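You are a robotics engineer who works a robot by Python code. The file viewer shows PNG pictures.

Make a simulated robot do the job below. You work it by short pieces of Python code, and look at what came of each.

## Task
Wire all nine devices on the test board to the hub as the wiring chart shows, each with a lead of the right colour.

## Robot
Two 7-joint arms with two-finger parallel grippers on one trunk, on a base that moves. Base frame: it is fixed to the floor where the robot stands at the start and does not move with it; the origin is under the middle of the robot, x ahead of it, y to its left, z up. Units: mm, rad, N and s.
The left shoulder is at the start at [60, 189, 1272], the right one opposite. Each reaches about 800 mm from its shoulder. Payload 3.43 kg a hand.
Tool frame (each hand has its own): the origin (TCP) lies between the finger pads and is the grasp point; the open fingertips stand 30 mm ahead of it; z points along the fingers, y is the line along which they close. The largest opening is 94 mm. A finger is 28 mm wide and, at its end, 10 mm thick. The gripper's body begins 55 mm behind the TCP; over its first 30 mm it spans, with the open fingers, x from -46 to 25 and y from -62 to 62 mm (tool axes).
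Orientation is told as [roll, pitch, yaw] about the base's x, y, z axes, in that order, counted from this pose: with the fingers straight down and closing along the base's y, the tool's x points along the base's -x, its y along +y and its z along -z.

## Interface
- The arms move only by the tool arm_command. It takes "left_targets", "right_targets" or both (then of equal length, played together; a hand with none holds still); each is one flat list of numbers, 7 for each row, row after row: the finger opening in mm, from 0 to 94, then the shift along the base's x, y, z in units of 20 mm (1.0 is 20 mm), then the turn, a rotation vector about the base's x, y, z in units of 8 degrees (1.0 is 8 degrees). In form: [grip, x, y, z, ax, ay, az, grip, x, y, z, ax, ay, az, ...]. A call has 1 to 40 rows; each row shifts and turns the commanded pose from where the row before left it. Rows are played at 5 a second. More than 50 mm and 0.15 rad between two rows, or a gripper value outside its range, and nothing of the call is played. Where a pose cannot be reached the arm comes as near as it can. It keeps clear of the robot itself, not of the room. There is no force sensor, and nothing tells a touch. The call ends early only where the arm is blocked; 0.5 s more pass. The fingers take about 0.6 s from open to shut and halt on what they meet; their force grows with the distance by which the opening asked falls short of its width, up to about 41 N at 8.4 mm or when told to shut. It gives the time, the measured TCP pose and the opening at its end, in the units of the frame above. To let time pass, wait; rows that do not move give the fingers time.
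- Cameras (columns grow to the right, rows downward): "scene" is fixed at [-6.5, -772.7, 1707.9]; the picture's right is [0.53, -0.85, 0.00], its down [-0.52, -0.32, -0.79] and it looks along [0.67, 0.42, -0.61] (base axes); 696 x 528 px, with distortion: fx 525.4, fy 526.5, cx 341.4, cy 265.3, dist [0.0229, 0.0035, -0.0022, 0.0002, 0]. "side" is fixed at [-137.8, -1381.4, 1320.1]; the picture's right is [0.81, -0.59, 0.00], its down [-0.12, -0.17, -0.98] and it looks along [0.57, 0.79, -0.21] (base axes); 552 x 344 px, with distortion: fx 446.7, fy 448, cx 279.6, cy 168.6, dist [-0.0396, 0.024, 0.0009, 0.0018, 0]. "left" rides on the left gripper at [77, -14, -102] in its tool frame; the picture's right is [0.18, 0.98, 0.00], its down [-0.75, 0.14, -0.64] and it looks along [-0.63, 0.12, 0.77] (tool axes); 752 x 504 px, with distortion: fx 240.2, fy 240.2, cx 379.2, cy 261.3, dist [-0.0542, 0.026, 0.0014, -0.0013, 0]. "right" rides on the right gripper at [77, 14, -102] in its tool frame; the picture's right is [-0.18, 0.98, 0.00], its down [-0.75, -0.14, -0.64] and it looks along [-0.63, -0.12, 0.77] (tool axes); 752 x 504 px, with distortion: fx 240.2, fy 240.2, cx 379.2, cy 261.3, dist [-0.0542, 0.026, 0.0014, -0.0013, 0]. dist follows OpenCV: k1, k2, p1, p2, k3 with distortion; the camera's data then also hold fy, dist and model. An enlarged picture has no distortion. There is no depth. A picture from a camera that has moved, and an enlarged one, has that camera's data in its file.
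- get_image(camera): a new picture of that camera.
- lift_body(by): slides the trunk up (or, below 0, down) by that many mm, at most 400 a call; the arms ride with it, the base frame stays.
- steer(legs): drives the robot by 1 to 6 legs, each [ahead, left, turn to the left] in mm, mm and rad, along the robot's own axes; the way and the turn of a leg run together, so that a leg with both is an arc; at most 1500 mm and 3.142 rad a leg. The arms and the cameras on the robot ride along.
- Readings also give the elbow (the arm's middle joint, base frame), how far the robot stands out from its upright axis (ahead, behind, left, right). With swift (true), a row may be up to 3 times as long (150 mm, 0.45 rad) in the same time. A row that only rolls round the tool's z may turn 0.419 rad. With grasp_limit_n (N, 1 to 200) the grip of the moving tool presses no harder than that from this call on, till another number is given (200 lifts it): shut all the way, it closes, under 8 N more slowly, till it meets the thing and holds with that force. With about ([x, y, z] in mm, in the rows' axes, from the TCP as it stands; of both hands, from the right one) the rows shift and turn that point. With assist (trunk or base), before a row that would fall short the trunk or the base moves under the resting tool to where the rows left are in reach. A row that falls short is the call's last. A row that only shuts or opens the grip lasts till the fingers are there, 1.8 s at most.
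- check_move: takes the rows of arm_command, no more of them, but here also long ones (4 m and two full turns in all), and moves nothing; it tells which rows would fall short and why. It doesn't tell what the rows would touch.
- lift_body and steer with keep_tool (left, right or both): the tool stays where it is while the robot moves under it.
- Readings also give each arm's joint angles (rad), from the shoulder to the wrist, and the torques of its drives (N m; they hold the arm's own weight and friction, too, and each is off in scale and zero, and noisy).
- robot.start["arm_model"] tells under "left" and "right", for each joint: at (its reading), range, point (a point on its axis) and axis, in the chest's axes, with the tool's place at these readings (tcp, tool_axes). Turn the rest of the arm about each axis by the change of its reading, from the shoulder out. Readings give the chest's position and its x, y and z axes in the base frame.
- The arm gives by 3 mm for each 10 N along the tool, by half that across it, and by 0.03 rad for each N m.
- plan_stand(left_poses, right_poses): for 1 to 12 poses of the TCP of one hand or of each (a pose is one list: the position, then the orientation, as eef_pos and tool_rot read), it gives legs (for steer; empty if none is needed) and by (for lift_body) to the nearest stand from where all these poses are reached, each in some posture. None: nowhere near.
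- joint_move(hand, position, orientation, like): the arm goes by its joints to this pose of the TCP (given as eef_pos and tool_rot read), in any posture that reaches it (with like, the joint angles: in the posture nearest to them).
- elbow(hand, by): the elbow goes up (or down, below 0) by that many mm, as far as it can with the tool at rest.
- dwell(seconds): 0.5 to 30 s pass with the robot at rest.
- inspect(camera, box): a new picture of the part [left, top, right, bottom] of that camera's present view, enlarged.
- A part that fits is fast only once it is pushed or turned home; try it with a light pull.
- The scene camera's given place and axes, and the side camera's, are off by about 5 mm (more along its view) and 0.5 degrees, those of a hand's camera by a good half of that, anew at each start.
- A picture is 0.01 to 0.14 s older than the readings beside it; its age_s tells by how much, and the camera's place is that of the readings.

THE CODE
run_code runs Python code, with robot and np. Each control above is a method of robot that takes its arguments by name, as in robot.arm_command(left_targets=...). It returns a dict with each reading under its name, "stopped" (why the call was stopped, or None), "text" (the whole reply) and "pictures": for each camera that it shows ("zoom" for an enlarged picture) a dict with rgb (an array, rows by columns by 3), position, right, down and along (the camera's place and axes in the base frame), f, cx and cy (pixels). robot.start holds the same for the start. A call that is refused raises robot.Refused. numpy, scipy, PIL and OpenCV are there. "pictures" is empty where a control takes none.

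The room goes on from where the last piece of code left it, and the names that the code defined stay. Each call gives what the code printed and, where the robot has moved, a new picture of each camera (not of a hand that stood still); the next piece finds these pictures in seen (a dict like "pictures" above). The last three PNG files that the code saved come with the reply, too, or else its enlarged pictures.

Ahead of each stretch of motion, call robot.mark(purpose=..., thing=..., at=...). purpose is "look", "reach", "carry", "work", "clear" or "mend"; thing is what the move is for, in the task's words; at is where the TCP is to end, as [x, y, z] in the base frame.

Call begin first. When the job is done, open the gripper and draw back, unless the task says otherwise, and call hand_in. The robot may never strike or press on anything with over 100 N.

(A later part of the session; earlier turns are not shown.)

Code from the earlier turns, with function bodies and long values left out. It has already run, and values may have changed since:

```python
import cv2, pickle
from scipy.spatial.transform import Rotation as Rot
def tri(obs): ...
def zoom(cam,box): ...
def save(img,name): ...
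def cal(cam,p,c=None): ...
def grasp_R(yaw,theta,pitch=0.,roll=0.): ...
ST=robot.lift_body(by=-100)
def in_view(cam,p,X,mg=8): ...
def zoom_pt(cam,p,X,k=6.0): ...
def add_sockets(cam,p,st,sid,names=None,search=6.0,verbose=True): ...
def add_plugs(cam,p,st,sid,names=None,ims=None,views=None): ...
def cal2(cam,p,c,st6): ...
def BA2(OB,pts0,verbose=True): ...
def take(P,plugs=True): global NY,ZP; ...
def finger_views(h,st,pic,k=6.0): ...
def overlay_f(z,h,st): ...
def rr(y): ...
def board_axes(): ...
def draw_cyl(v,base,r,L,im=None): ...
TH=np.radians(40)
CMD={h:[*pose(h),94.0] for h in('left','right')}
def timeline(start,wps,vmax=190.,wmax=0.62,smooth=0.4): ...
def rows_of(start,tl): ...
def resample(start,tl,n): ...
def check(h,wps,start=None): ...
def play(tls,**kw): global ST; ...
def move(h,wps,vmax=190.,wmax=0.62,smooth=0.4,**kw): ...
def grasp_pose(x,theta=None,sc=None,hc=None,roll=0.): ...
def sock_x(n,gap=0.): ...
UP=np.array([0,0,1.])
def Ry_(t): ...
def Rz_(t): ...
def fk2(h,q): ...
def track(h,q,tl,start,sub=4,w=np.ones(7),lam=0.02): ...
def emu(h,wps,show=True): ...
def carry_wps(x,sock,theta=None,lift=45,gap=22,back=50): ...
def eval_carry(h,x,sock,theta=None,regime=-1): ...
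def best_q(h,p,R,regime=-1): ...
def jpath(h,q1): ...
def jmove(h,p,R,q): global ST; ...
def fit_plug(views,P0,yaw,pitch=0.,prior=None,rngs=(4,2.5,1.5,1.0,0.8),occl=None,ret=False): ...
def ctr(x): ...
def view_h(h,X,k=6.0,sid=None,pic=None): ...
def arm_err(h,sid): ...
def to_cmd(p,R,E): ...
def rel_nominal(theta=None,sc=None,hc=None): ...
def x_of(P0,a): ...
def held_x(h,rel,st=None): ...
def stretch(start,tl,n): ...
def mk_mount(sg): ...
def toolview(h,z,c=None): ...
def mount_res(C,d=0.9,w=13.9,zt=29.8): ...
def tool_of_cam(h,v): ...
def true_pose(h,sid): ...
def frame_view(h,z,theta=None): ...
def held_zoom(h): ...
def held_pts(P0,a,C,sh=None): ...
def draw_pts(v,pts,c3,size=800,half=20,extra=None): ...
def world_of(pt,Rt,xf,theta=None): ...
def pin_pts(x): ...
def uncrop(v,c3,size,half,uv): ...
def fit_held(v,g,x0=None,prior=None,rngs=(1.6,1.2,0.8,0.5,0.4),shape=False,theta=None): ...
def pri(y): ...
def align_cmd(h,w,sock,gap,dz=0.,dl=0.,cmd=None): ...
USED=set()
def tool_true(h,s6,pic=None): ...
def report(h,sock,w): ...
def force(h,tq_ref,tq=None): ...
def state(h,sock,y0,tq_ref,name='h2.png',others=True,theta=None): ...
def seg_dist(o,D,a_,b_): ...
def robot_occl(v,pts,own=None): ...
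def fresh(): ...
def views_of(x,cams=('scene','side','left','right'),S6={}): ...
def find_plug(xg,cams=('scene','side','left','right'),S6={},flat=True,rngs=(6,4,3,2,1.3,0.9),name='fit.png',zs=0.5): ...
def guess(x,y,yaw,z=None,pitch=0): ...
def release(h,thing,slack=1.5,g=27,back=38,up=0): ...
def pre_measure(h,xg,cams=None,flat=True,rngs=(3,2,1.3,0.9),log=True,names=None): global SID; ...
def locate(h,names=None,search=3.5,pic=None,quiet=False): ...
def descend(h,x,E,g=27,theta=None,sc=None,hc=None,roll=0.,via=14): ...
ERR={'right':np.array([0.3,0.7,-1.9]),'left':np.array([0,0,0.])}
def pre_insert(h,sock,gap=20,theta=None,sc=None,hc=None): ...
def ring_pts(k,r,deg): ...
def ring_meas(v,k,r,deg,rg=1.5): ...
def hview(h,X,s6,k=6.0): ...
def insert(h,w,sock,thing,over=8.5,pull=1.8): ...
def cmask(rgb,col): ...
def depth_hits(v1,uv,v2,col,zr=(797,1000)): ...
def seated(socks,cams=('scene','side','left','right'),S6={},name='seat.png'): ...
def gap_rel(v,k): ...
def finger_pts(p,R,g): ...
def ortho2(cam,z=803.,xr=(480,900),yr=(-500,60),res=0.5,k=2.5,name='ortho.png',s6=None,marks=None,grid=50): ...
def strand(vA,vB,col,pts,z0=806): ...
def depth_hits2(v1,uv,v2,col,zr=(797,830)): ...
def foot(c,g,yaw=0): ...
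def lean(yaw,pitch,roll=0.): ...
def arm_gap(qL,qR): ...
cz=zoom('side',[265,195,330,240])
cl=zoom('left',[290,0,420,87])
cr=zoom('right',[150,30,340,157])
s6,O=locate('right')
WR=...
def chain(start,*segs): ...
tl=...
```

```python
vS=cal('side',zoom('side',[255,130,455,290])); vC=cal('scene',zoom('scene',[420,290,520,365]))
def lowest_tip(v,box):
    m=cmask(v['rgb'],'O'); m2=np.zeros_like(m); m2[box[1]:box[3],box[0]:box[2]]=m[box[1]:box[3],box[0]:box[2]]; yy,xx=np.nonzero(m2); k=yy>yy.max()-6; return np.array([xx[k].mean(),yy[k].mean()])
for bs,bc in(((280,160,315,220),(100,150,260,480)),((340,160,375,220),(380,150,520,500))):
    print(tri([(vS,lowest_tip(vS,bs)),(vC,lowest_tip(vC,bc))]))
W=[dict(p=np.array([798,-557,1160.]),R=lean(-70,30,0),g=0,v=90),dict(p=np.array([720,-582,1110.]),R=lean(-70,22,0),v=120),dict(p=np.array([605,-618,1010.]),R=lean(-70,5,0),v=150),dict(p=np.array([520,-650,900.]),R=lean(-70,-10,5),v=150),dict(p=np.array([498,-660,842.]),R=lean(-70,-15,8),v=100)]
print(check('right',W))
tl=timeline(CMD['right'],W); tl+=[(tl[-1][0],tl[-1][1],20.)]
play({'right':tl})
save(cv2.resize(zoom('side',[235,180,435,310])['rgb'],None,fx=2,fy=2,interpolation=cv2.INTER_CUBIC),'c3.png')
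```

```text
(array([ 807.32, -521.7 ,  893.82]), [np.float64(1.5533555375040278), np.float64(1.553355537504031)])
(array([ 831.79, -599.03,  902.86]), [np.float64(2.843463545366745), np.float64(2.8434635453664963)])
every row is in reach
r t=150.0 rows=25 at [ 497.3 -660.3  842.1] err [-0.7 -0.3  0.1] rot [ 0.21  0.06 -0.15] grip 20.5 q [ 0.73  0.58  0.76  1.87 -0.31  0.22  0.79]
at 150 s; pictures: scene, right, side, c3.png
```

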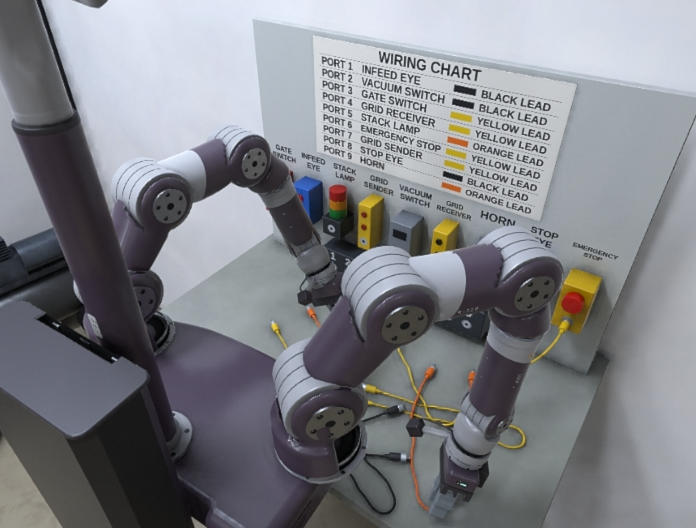

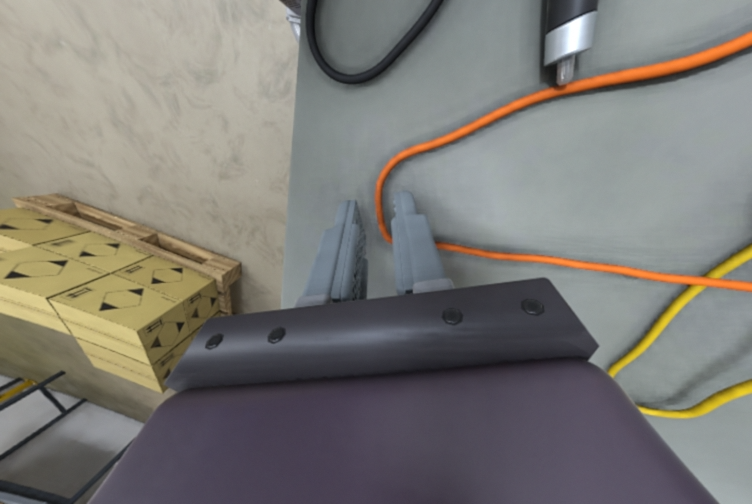

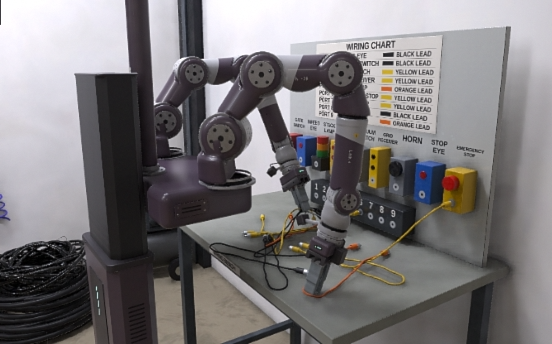

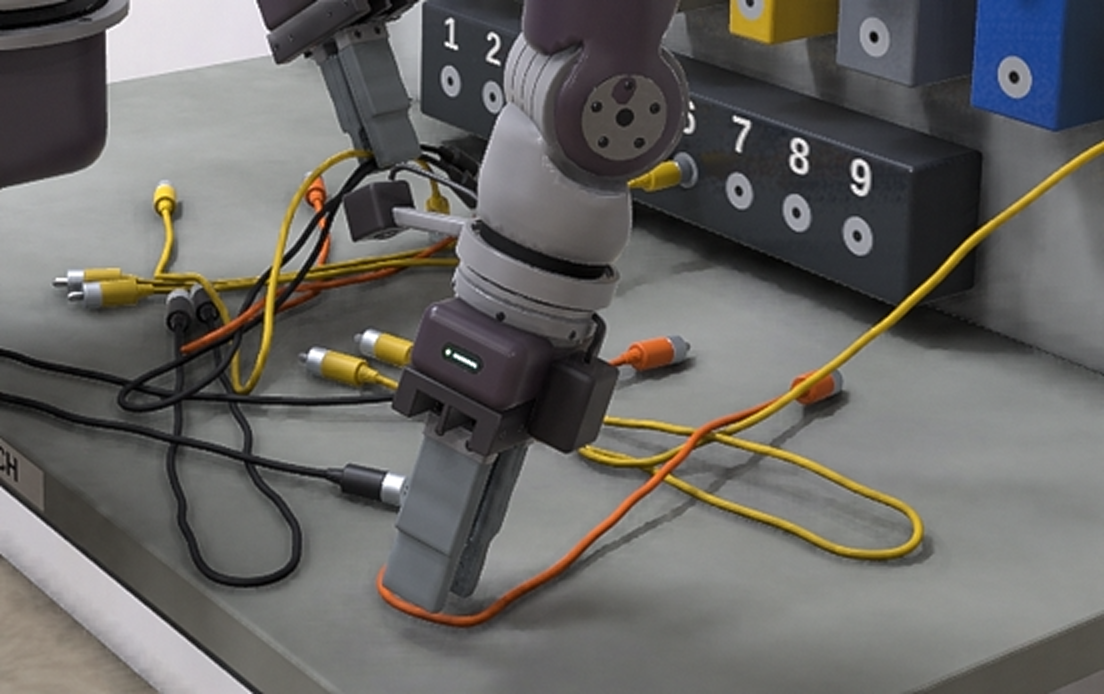

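```python
Rd=grasp_R(np.radians(3),0.0); pd=np.array([698,-380,832.5])-ERR['left']
WL=[dict(p=pd+[8,14,40],R=Rot.from_euler('x',np.radians(-12)).as_matrix()@Rd,g=0,v=70),dict(p=pd,R=Rd,v=60)]
print(check('left',WL))
tlL=timeline(CMD['left'],WL,smooth=0.3); tlL+=[(pd,Rd,24.)]
tlR=timeline(CMD['right'],[dict(p=CMD['right'][0]+[15,0,70],g=20,v=110),dict(p=np.array([570,-660,950.]),R=lean(-30,10,0),g=27)])
robot.mark(purpose='carry',thing='three strands, laid back on the bench',at=[float(v) for v in pd])
play({'left':tlL,'right':tlR})
robot.mark(purpose='clear',thing='three strands',at=[670.,-300.,960.])
move('left',[dict(p=pd+[0,0,60],g=24,v=120),dict(p=np.array([690,-270,985.]),R=lean(0,12),g=27)])
```

```text
every row is in reach
l t=152.9 rows=12 at [ 698.6 -381.4  835.3] err [-0.6  0.9  3.5] rot [-0.16 -0.29 -0.31] grip 24.4 q [-0.62  1.    0.22  1.57 -0.    0.34  0.67]
r t=152.9 rows=12 at [ 570.  -660.5  948.4] err [ 0.  -0.5 -1.6] rot [-0.14  0.08  0.05] grip 26.6 q [ 0.68 -0.18  1.11  1.91  0.58  0.2  -0.72]
l t=155.4 rows=9 at [ 688.5 -267.   988.1] err [-1.5  3.   3.1] rot [-0.06 -0.09 -0.24] grip 27.4 q [-0.42  0.37  0.3   2.07 -0.41  0.22  0.81]
at 156 s; pictures: scene, right, left, side
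```

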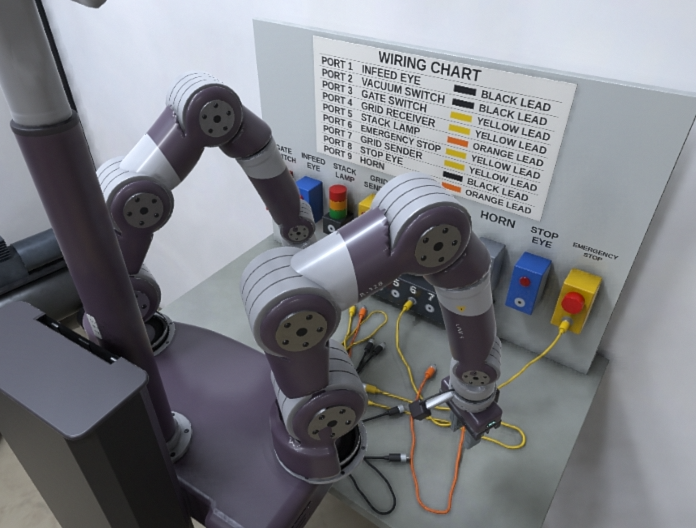

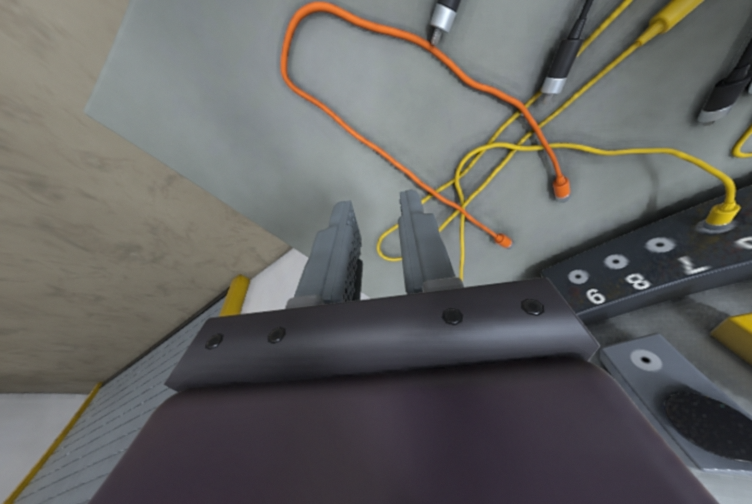

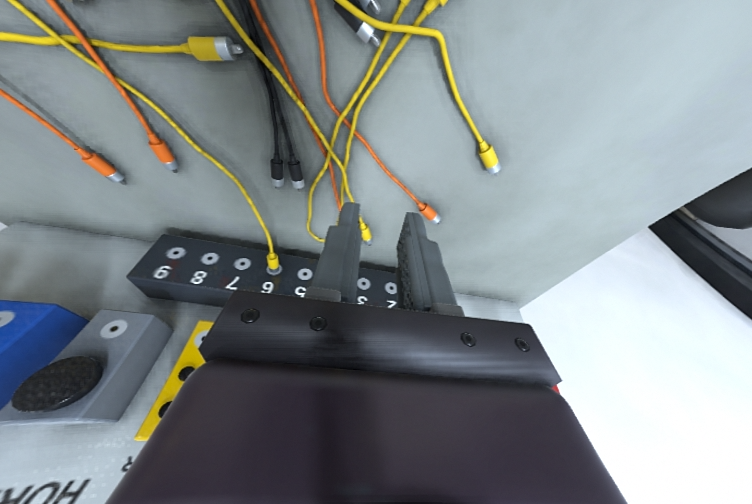

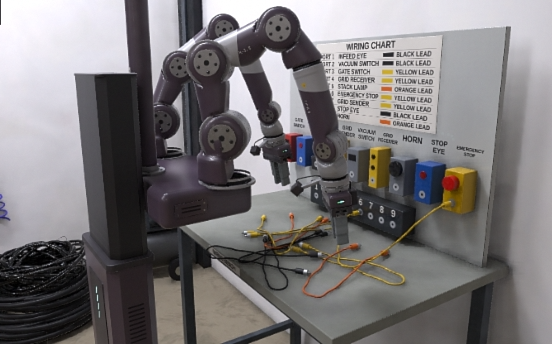

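```python
fresh(); s6L,O=locate('left'); s6,O=locate('right')
print(tool_true('left',s6L)[0]-CMD['left'][0],tool_true('right',s6)[0]-CMD['right'][0])
ortho2('left',z=806,s6=s6L,xr=(570,930),yr=(-680,0),res=0.55,k=2.5)
save(cv2.resize(zoom('side',[205,205,345,292])['rgb'],None,fx=2.2,fy=2.2,interpolation=cv2.INTER_CUBIC),'c3.png')
save(cv2.resize(zoom('scene',[330,290,446,378])['rgb'],None,fx=1.5,fy=1.5,interpolation=cv2.INTER_CUBIC),'c2.png')
```

```text
left holes ['p2', 'p5', 'p7', 'p8', 'p9', 'horn'] max res 0.8 off [ 0.37  0.87 -0.62]
right holes ['p7', 'p8'] max res 0.1 off [-0.19  0.01 -0.72]
[-1.82  2.45  2.53] [ 0.66 -0.9  -1.8 ]
at 157 s; pictures: ortho.png, c3.png, c2.png
```

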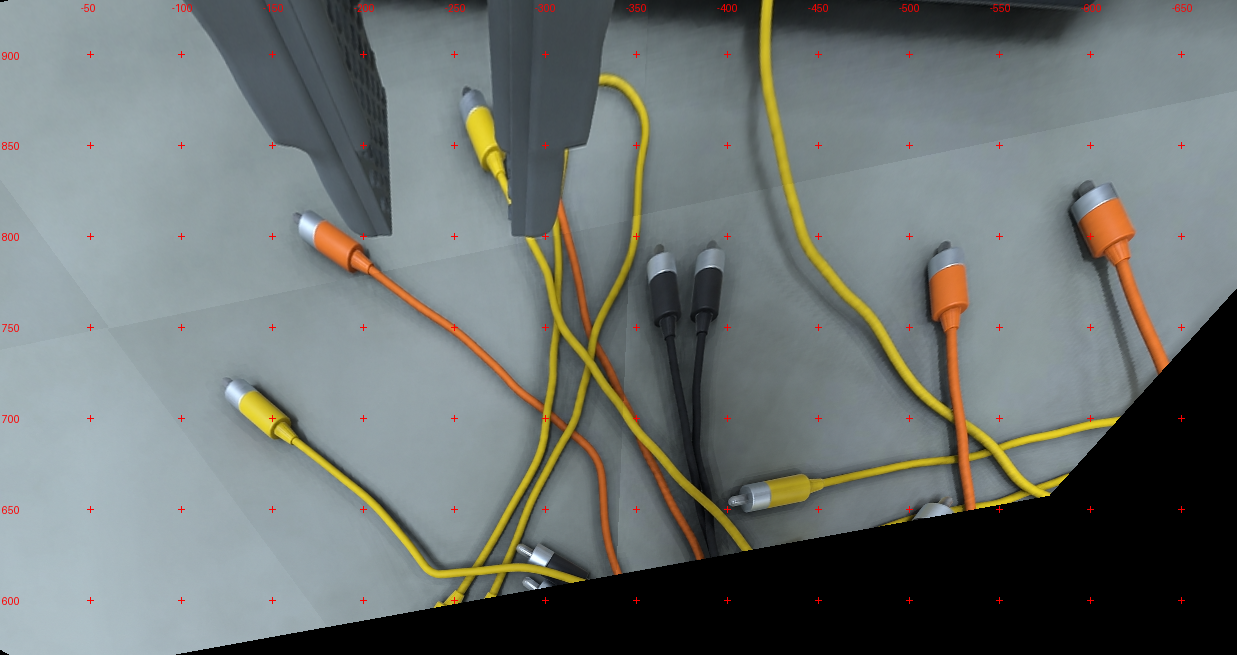

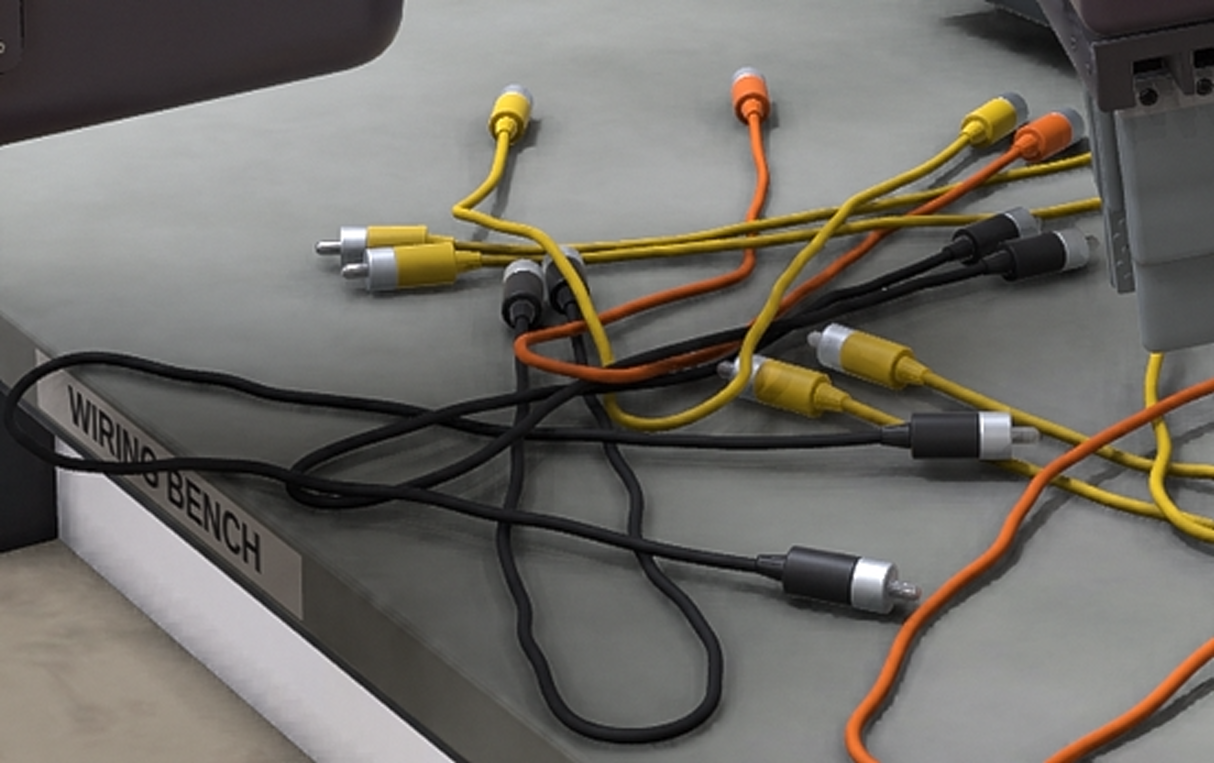

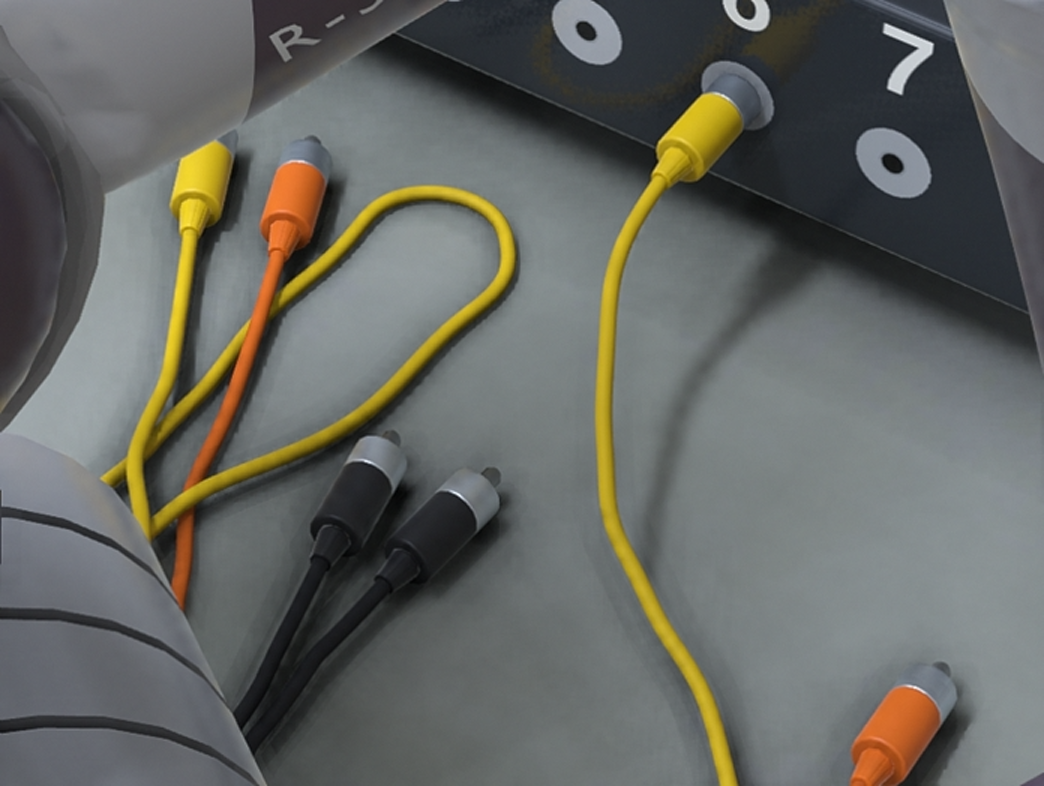

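```python
S6={'left':s6L,'right':s6}
xO=find_plug(guess(787,-520,3,807,-8),S6=S6,flat=False)
pg,Rg=grasp_pose(xO); pre=pg+45*UP-ERR['right']
q1=best_q('right',pre,Rg); print(q1); jpath('right',q1)
r=eval_carry('right',xO,'p9'); print(r[1][-1],r[2])
print(arm_gap(ST['left_joint angles'],q1))
```

```text
plug front [ 788.7  -520.11  805.4 ] centre [ 772.77 -520.07  806.93] yaw/pitch [-0.17 -5.5 ] (212, 0.91) ['scene', 'side', 'left', 'right']
[ 0.03  0.48  0.85  1.74 -0.03 -0.53  0.  ]
  tcp [ 569. -658.  947.] cam [ 485. -620. 1036.] wrist [ 533. -658. 1149.] elbow [ 444. -587. 1396.]
  tcp [ 596. -660.  936.] cam [ 509. -619. 1020.] wrist [ 558. -644. 1137.] elbow [ 470. -588. 1388.]
  tcp [ 628. -653.  925.] cam [ 535. -614. 1003.] wrist [ 581. -626. 1123.] elbow [ 496. -584. 1378.]
  tcp [ 664. -637.  914.] cam [ 563. -602.  984.] wrist [ 601. -604. 1107.] elbow [ 522. -575. 1366.]
  tcp [ 700. -609.  904.] cam [ 590. -583.  964.] wrist [ 619. -579. 1090.] elbow [ 547. -561. 1352.]
  tcp [ 732. -570.  893.] cam [ 615. -555.  943.] wrist [ 632. -551. 1071.] elbow [ 569. -542. 1336.]
  tcp [ 757. -521.  881.] cam [ 636. -520.  922.] wrist [ 641. -520. 1050.] elbow [ 587. -519. 1318.]
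[ 0.06  0.81  0.56  1.45  0.01 -0.38 -0.    0.08  0.  ] 0.7927783318243327
156.53839344432663
at 157 s; pictures: fit.png
```

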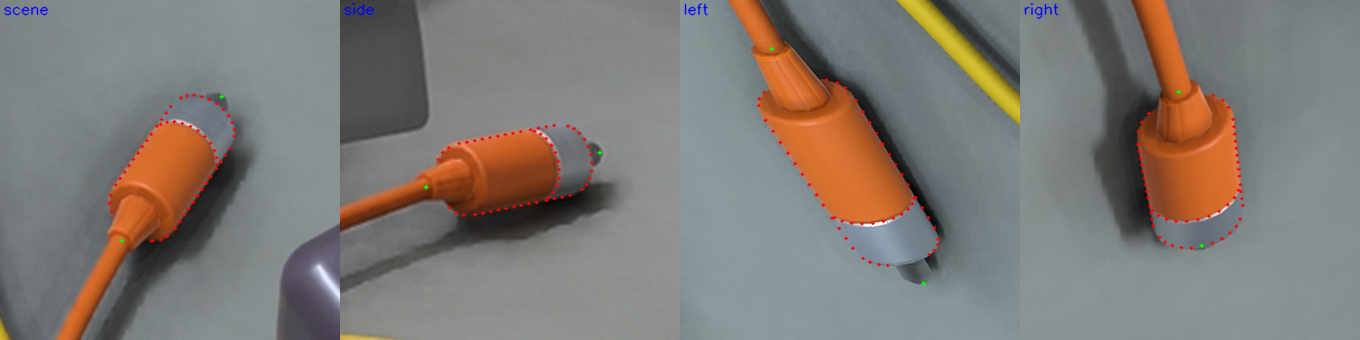

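```python
robot.mark(purpose='reach',thing='orange lead, first plug',at=[float(v) for v in pg])
jmove('right',pre,Rg,q1); fresh()
xO,E,s6=pre_measure('right',xO,flat=False,cams=('right','side','scene'))
```

```text
None |  t 158.6 err [0.83 0.02 0.38] [-0.43  0.12  0.17] q [ 0.02  0.48  0.88  1.71 -0.01 -0.53 -0.01]
right holes ['p2', 'p3', 'p4', 'p5', 'p9', 'sender'] max res 0.4 off [0.44 0.82 0.76]
true-cmd [ 0.93  0.04 -1.28] [-0.47  0.19 -0.  ] read-cmd [0.83 0.02 0.38]
plug front [ 788.83 -520.01  805.42] centre [ 772.88 -519.96  806.78] yaw/pitch [-0.19 -4.85] (162, 0.93) ['right', 'side', 'scene']
at 159 s; pictures: scene, right, side, fit.png
```

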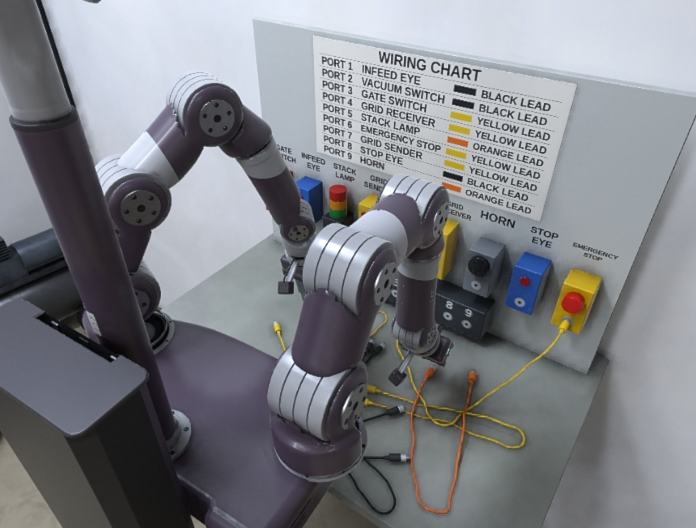

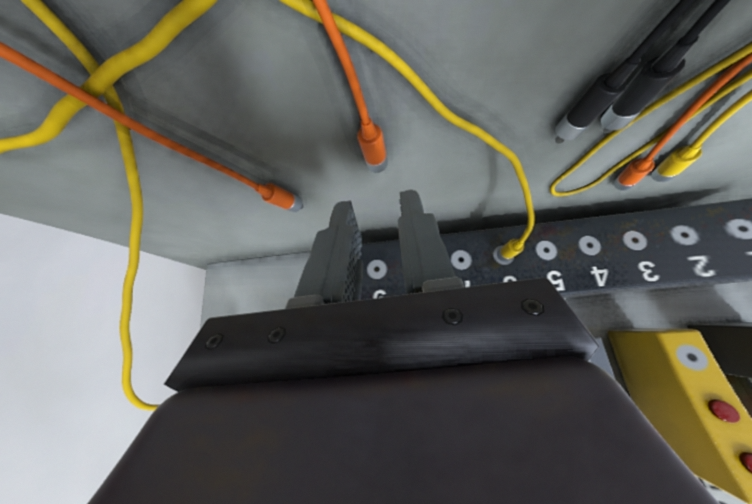

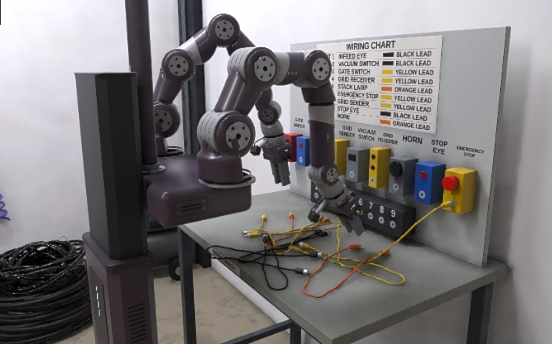

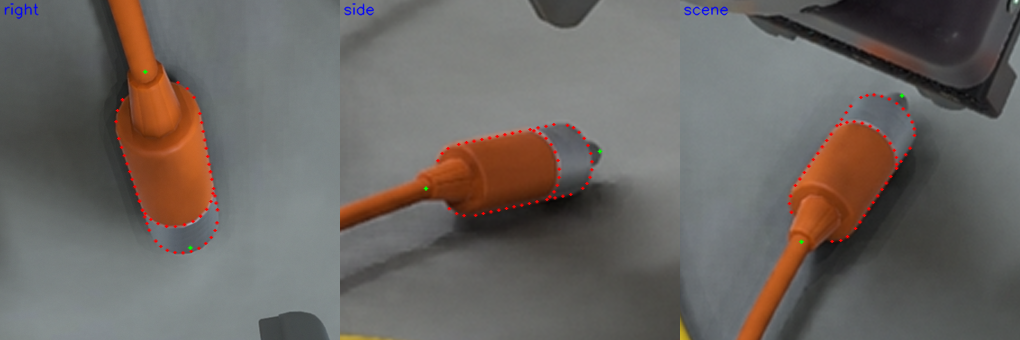

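```python
def carry(h,sock,thing,via=(),lift=35,back=35,up=8,vmax=160,gap=20,theta=None,sc=None,hc=None,dry=False,roll=0.):
    pg,Rg,_=CMD[h]; a,l,u=board_axes()
    p,Ri=grasp_pose(sock_x(sock,gap),theta,sc,hc,roll); pi_=p-ERR[h]
    W=[dict(p=pg+lift*UP,R=Rg,g=0,v=110)]+list(via)+([dict(p=pi_-back*a+up*UP,R=Ri)] if back else [])+[dict(p=pi_,R=Ri,v=90)]
    R_=Rg
    for w_ in W: w_.setdefault('R',R_); R_=w_['R']
    txt=check(h,W+[dict(p=pi_+(gap+9)*a,R=Ri)]); print(txt)
    if dry or 'every row' not in txt: emu(h,W); return False
    robot.mark(purpose='carry',thing=thing,at=[float(v) for v in pi_+gap*a])
    ok=move(h,W,vmax=vmax); fresh(); return ok
def gripped(h): return 12<ST[h+'_grip_width']<14.6
ERR['right']=np.array([0.8,0.1,-1.4])
descend('right',xO,E)
if gripped('right') and carry('right','p9','orange lead to port 9'):
    tq0=np.array(ST['right_joint torques']); w,y=state('right','p9',np.array([0.2,0,0.3,0,0]),tq0)
```

```text
r t=160.5 rows=6 at [ 755.9 -520.4  836.2] err [-0.2 -0.5  0.9] rot [-0.09  0.27 -0.01] grip 13.4 q [ 0.03  0.61  0.92  1.61 -0.04 -0.62  0.01]
every row is in reach
r t=162.3 rows=8 at [ 853.1 -542.2  880. ] err [-0.1 -1.1 -0.2] rot [0.14 0.06 0.02] grip 13.7 q [ 0.06  0.66  0.76  1.44  0.   -0.42  0.  ]
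right holes ['p5', 'p7', 'p8'] max res 0.3 off [-0.09 -0.58 -0.28]
true-cmd a,l,u [-0.09 -0.77 -1.44] [ 0.11 -0.04 -0.05] F [0. 0. 0.] [0.34, -9.7, -8.83, -3.48, -0.07, -0.99, -0.02]
in hand [ 0.17 -0.09  0.55] [ 0.1  -0.43] [(12, 12), (11, 11), (16, 15), (15, 12), (11, 11)]
collar gap 20.69  pin lat -0.99 up 0.48  yaw 0.0 pitch -0.4
at 164 s; pictures: scene, right, side, h2.png
```

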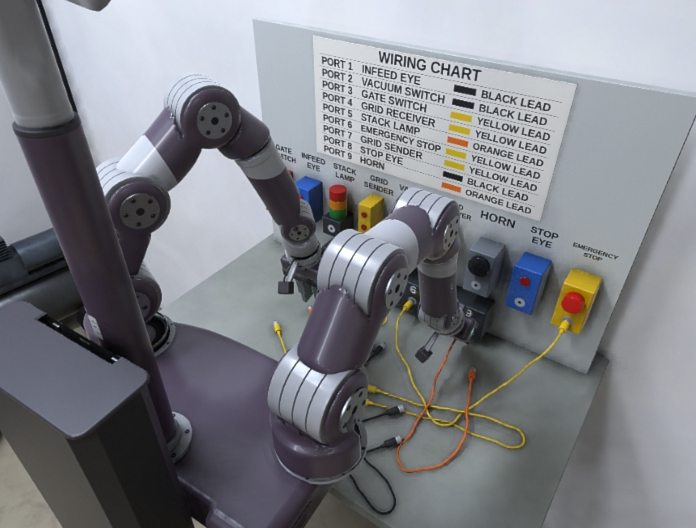

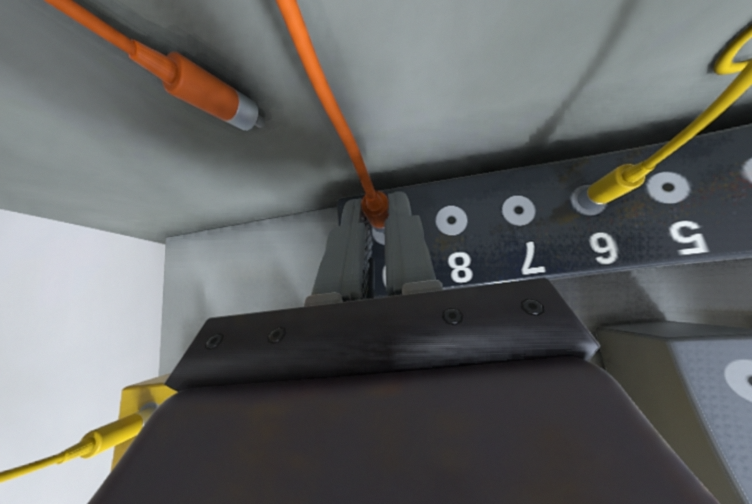

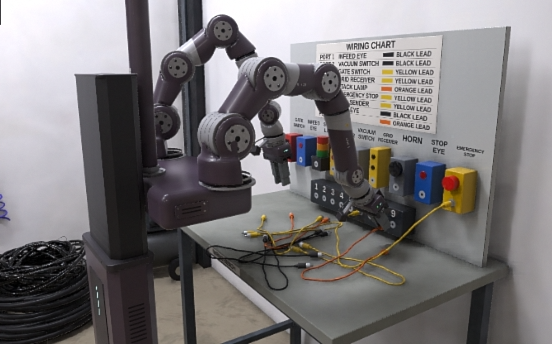

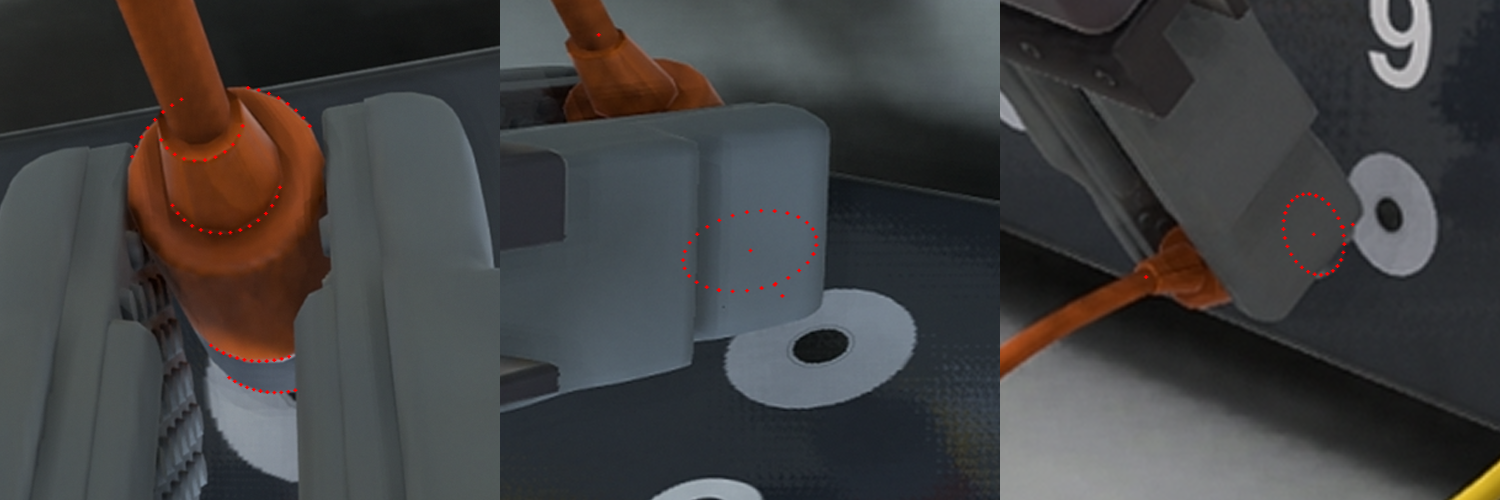

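```python
insert('right',w,'p9','orange lead into port 9',over=9.5,pull=2.0)
w2,y3=state('right','p9',y,tq0,others=False)
s6L,O=locate('left'); ortho2('left',z=806,s6=s6L,xr=(570,930),yr=(-680,0),res=0.55,k=2.5)
save(cv2.resize(zoom('side',[205,205,385,317])['rgb'],None,fx=2.2,fy=2.2,interpolation=cv2.INTER_CUBIC),'c3.png')
```

```text
r t=166.4 rows=11 at [ 873.5 -542.2  878.8] err [ 1.8 -1.  -0.7] rot [-0.18 -0.15 -0.13] grip 13.7 q [ 0.05  0.71  0.72  1.37  0.02 -0.38 -0.01]
right holes ['p5', 'p7', 'p8'] max res 0.2 off [-0.43  0.45  0.07]
true-cmd a,l,u [ 1.77 -0.71 -1.5 ] [-0.03 -0.22 -0.14] F [-4.8  1.9  4.2] [-1.53, -10.61, -9.03, -2.98, -0.09, -0.65, -0.08]
in hand [ 0.25 -0.14  0.7 ] [-0.04  0.  ] [(12, 12), (11, 11), (16, 15), (15, 12), (11, 10)]
collar gap 0.00  pin lat -0.13 up 0.29  yaw -0.2 pitch 0.6
left holes ['p3', 'p7', 'p8', 'horn'] max res 0.6 off [ 0.61 -0.13 -1.06]
at 167 s; pictures: scene, right, side, h2.png, ortho.png, c3.png
```

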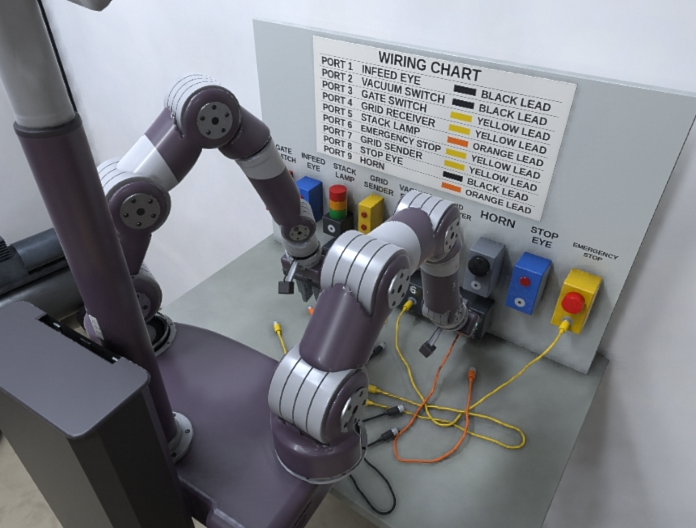

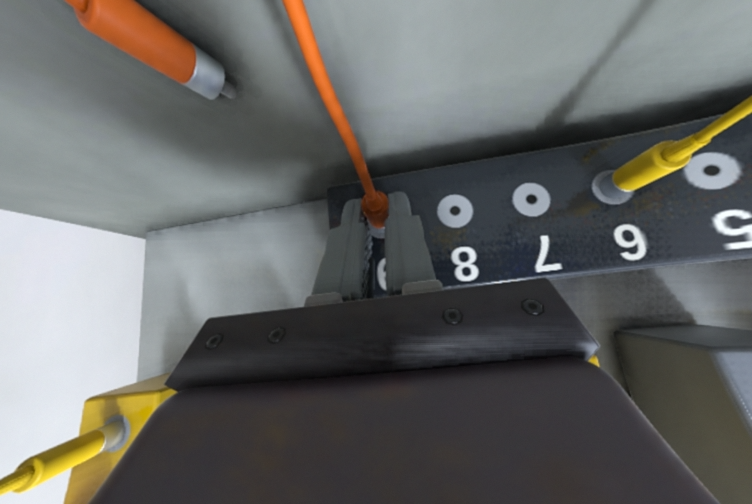

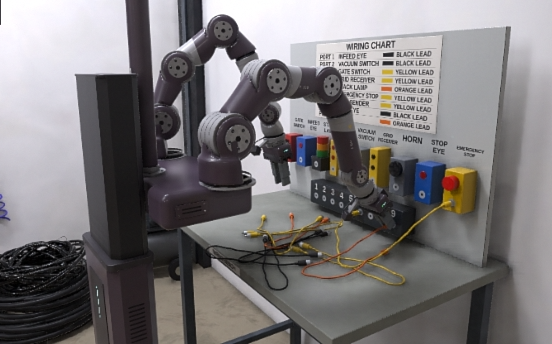

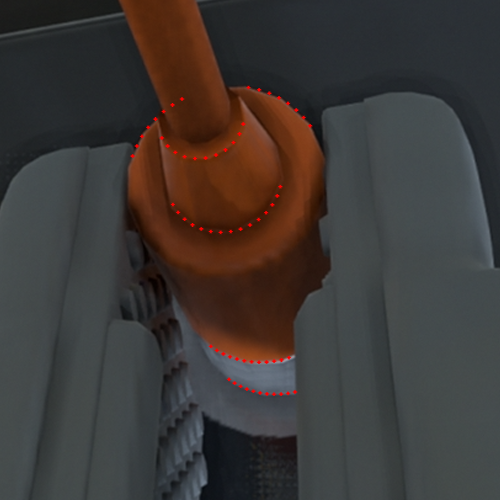

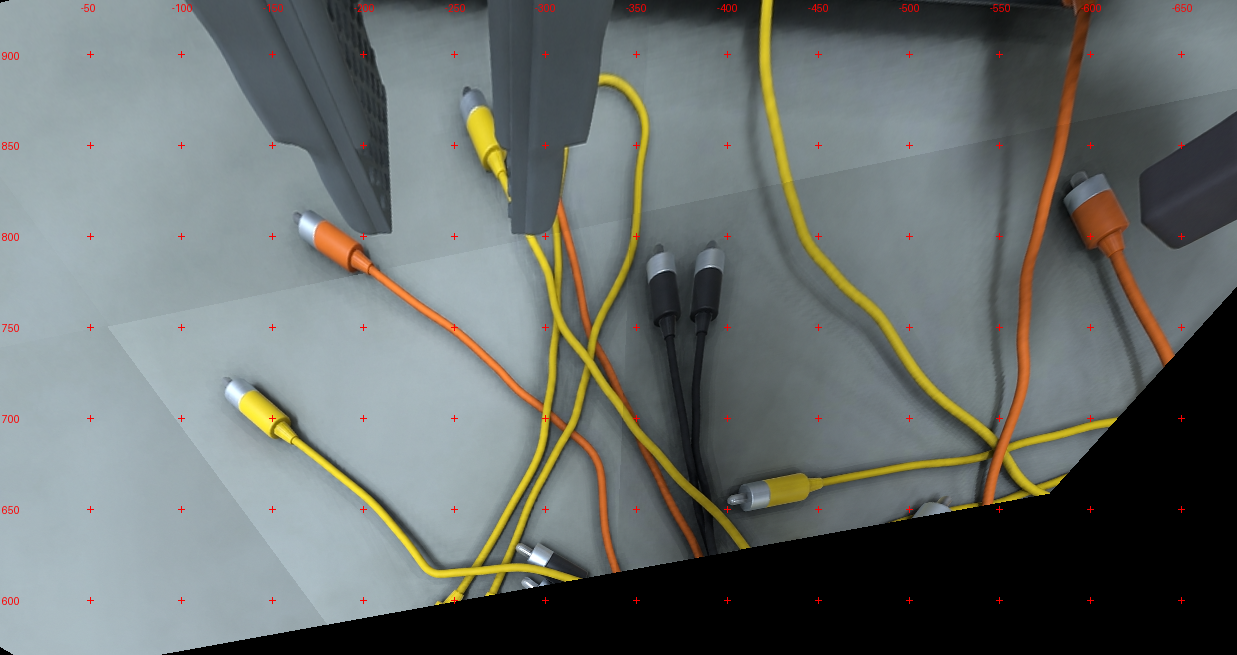

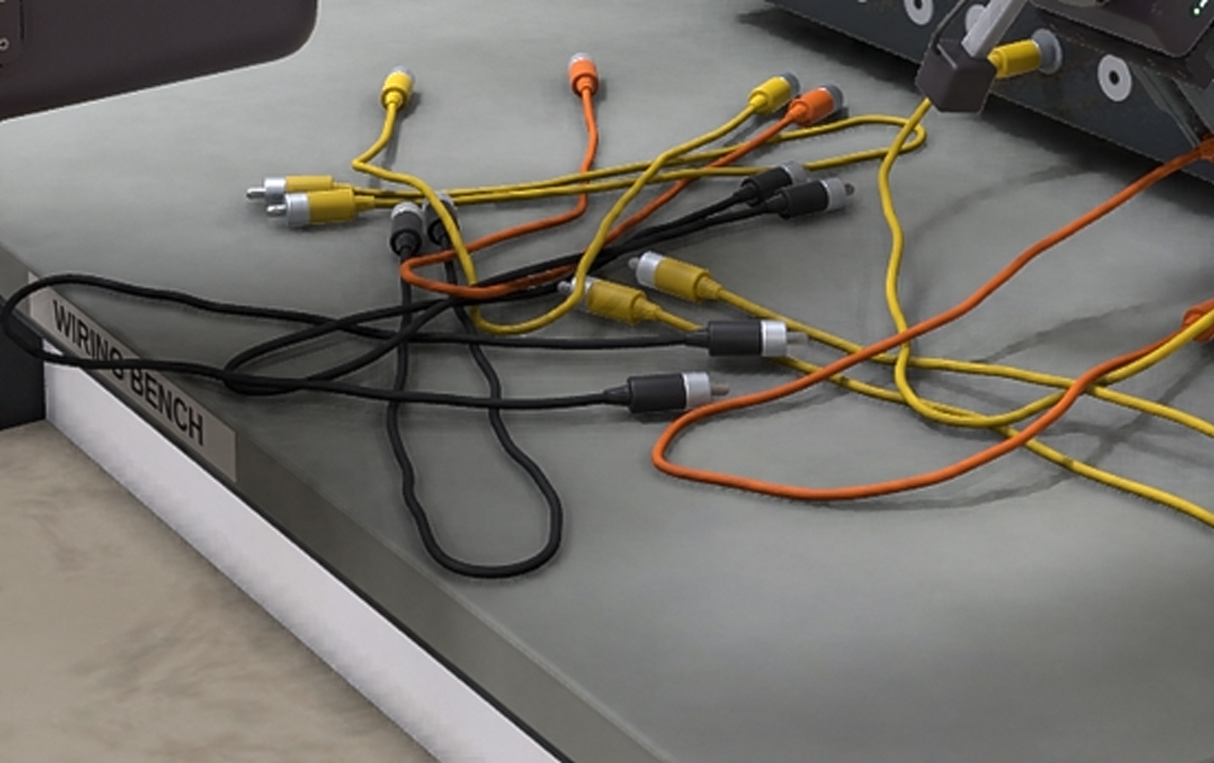

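```python
USED.add('p9')
def plan_reach(h,x,via=(),slack=1.8,back=38,theta=None,sock=None,show=True,high=45):
    pc,Rc,_=CMD[h]; a,l,u=board_axes(); pg,Rg=grasp_pose(x,theta); pg=pg-ERR[h]
    W=([dict(p=pc+slack*a-back*Rc[:,2],R=Rc)] if back else [])+list(via)+[dict(p=pg+high*UP,R=Rg)]
    R_=Rc
    for w_ in W: w_.setdefault('R',R_); R_=w_['R']
    W2=W+[dict(p=pg,R=Rg)]+(carry_wps(x,sock,theta) if sock else [])
    print(check(h,W2)); 
    if show: emu(h,W2)
    return W[1:] if back else W
def reach(h,W,thing,g=27,high=45,**kw):
    W=[dict(w_) for w_ in W]; W[0]['g']=g
    robot.mark(purpose='reach',thing=thing,at=[float(v) for v in W[-1]['p']-high*UP])
    ok=move(h,W,**kw); fresh(); return ok
xY=find_plug(guess(655,-411,100),S6={'left':s6L},cams=('left','side','scene'))
W=plan_reach('right',xY,via=[dict(p=np.array([770,-500,925.]),R=grasp_R(np.radians(35),TH))],sock='p7')
```

```text
plug front [ 656.54 -409.48  805.52] centre [ 659.6  -425.18  805.46] yaw/pitch [101.06   0.2 ] (100, 0.97) ['left', 'side']
every row is in reach
    [ 0.05  0.57  0.75  1.5   0.01 -0.39 -0.01  0.    0.  ] phi 162
    [ 0.2   0.49  0.69  1.78 -1.01 -0.59  0.24  0.    0.  ] phi 170
    [ 0.18  0.77  0.53  1.72 -2.08 -0.76  0.18  0.09  0.  ] phi 172
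    [ 0.18  0.9   0.55  1.61 -2.03 -0.73  0.11  0.    0.  ] phi 175
    [ 0.18  0.77  0.53  1.71 -2.08 -0.76  0.18  0.    0.  ] phi 172
    [-0.24  0.56  0.79  1.59  0.4  -0.51 -0.12  0.    0.  ] phi 168
    [-0.2   0.72  0.69  1.42  0.43 -0.41 -0.2   0.08  0.  ] phi 162
    [-0.18  0.79  0.62  1.35  0.48 -0.34 -0.27  0.    0.  ] phi 158
at 167 s; pictures: scene, side, fit.png
```

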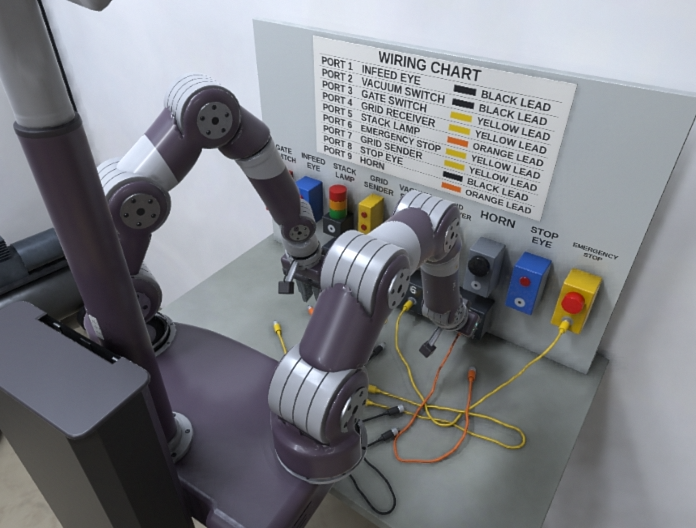

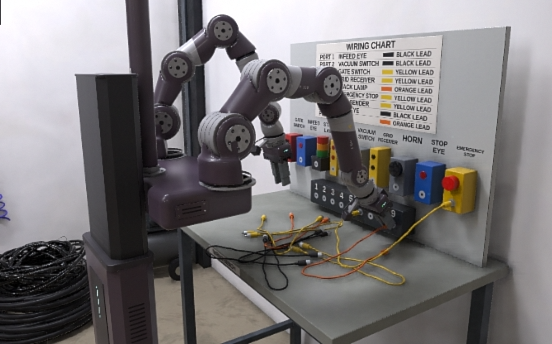

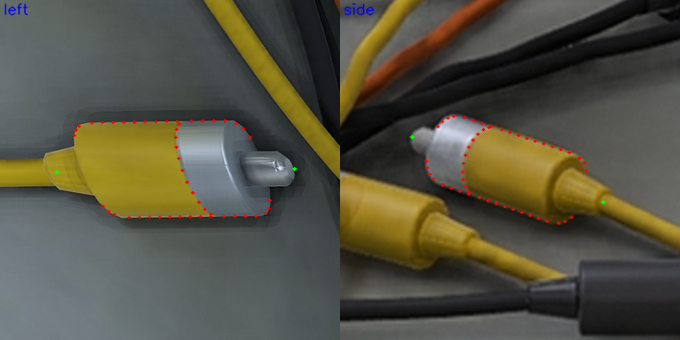

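```python
release('right','orange lead at port 9',slack=1.8)
reach('right',W,'yellow lead, first plug')
xY,E,s6=pre_measure('right',xY,cams=('right','side'))
```

```text
r t=168.2 rows=5 at [ 847.3 -540.4  906.8] err [-1.6 -0.7 -1.6] rot [-0.1  -0.16 -0.06] grip 27.5 q [ 0.05  0.57  0.76  1.51  0.02 -0.4  -0.01]
r t=171.9 rows=17 at [ 661.8 -443.7  878. ] err [-0.5 -0.6  0.4] rot [ 0.16 -0.1  -0.1 ] grip 27.5 q [ 0.18  0.76  0.53  1.73 -2.07 -0.75  0.17]
right holes ['p1', 'p2', 'p3', 'p4', 'p5', 'vacuum'] max res 0.3 off [-0.27  1.39 -0.28]
true-cmd [-0.39 -0.31 -0.82] [0.12 0.06 0.01] read-cmd [-0.49 -0.6   0.42]
plug front [ 656.29 -409.18  806.04] centre [ 659.45 -424.85  805.61] yaw/pitch [101.41   1.55] (105, 0.93) ['right', 'side']
at 172 s; pictures: scene, right, side, fit.png
```

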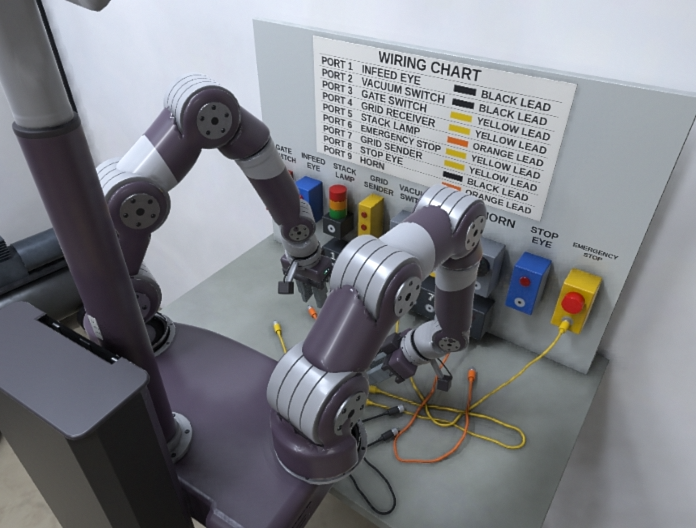

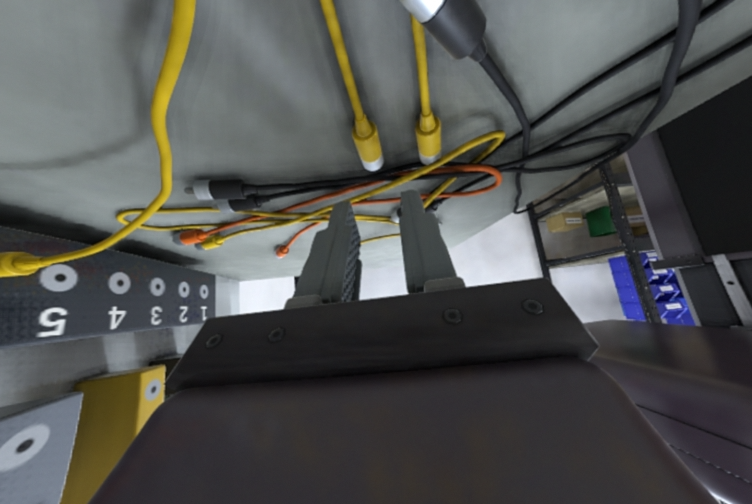

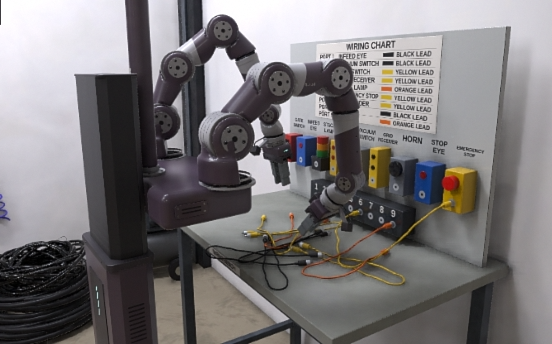

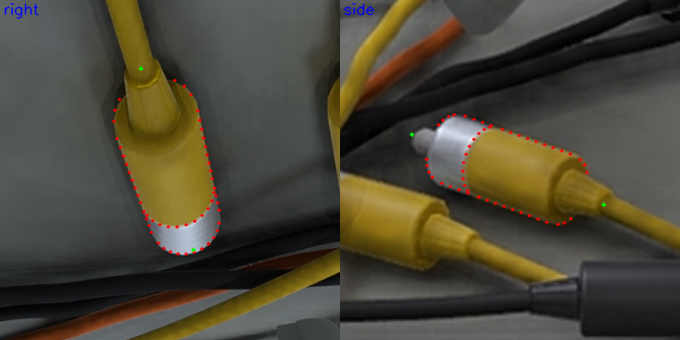

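```python
xY[4]=np.radians(0.5); xY[2]=805.7
descend('right',xY,E)
if gripped('right') and carry('right','p7','yellow lead to port 7',lift=55,via=[dict(p=np.array([745,-450,908.]),R=grasp_R(np.radians(45),TH))],back=45,up=15):
    tq0=np.array(ST['right_joint torques']); w,y=state('right','p7',np.array([0.2,0,0.3,0,0]),tq0)
```

```text
r t=173.6 rows=6 at [ 663.7 -443.3  833.3] err [ 0.2 -0.8  1.3] rot [0.09 0.24 0.27] grip 13.2 q [ 0.18  0.9   0.55  1.61 -2.04 -0.74  0.11]
every row is in reach
r t=178.8 rows=22 at [ 859.9 -445.2  878.5] err [ 0.8 -0.1 -1.7] rot [-0.09  0.01  0.24] grip 13.5 q [-0.2   0.71  0.7   1.42  0.43 -0.41 -0.2 ]
right holes ['p3', 'p4', 'p5'] max res 0.3 off [ 0.11 -0.39 -0.51]
true-cmd a,l,u [ 0.41 -0.62 -2.1 ] [-0.07 -0.09  0.08] F [0. 0. 0.] [-0.11, -10.73, -9.04, -3.07, -0.11, -0.96, 0.0]
in hand [ 0.01 -0.06  1.27] [0.19 0.45] [(12, 12), (10, 10), (16, 15), (15, 14), (11, 10)]
collar gap 20.34  pin lat -0.77 up 0.70  yaw 0.3 pitch 0.5
at 179 s; pictures: scene, right, side, h2.png
```

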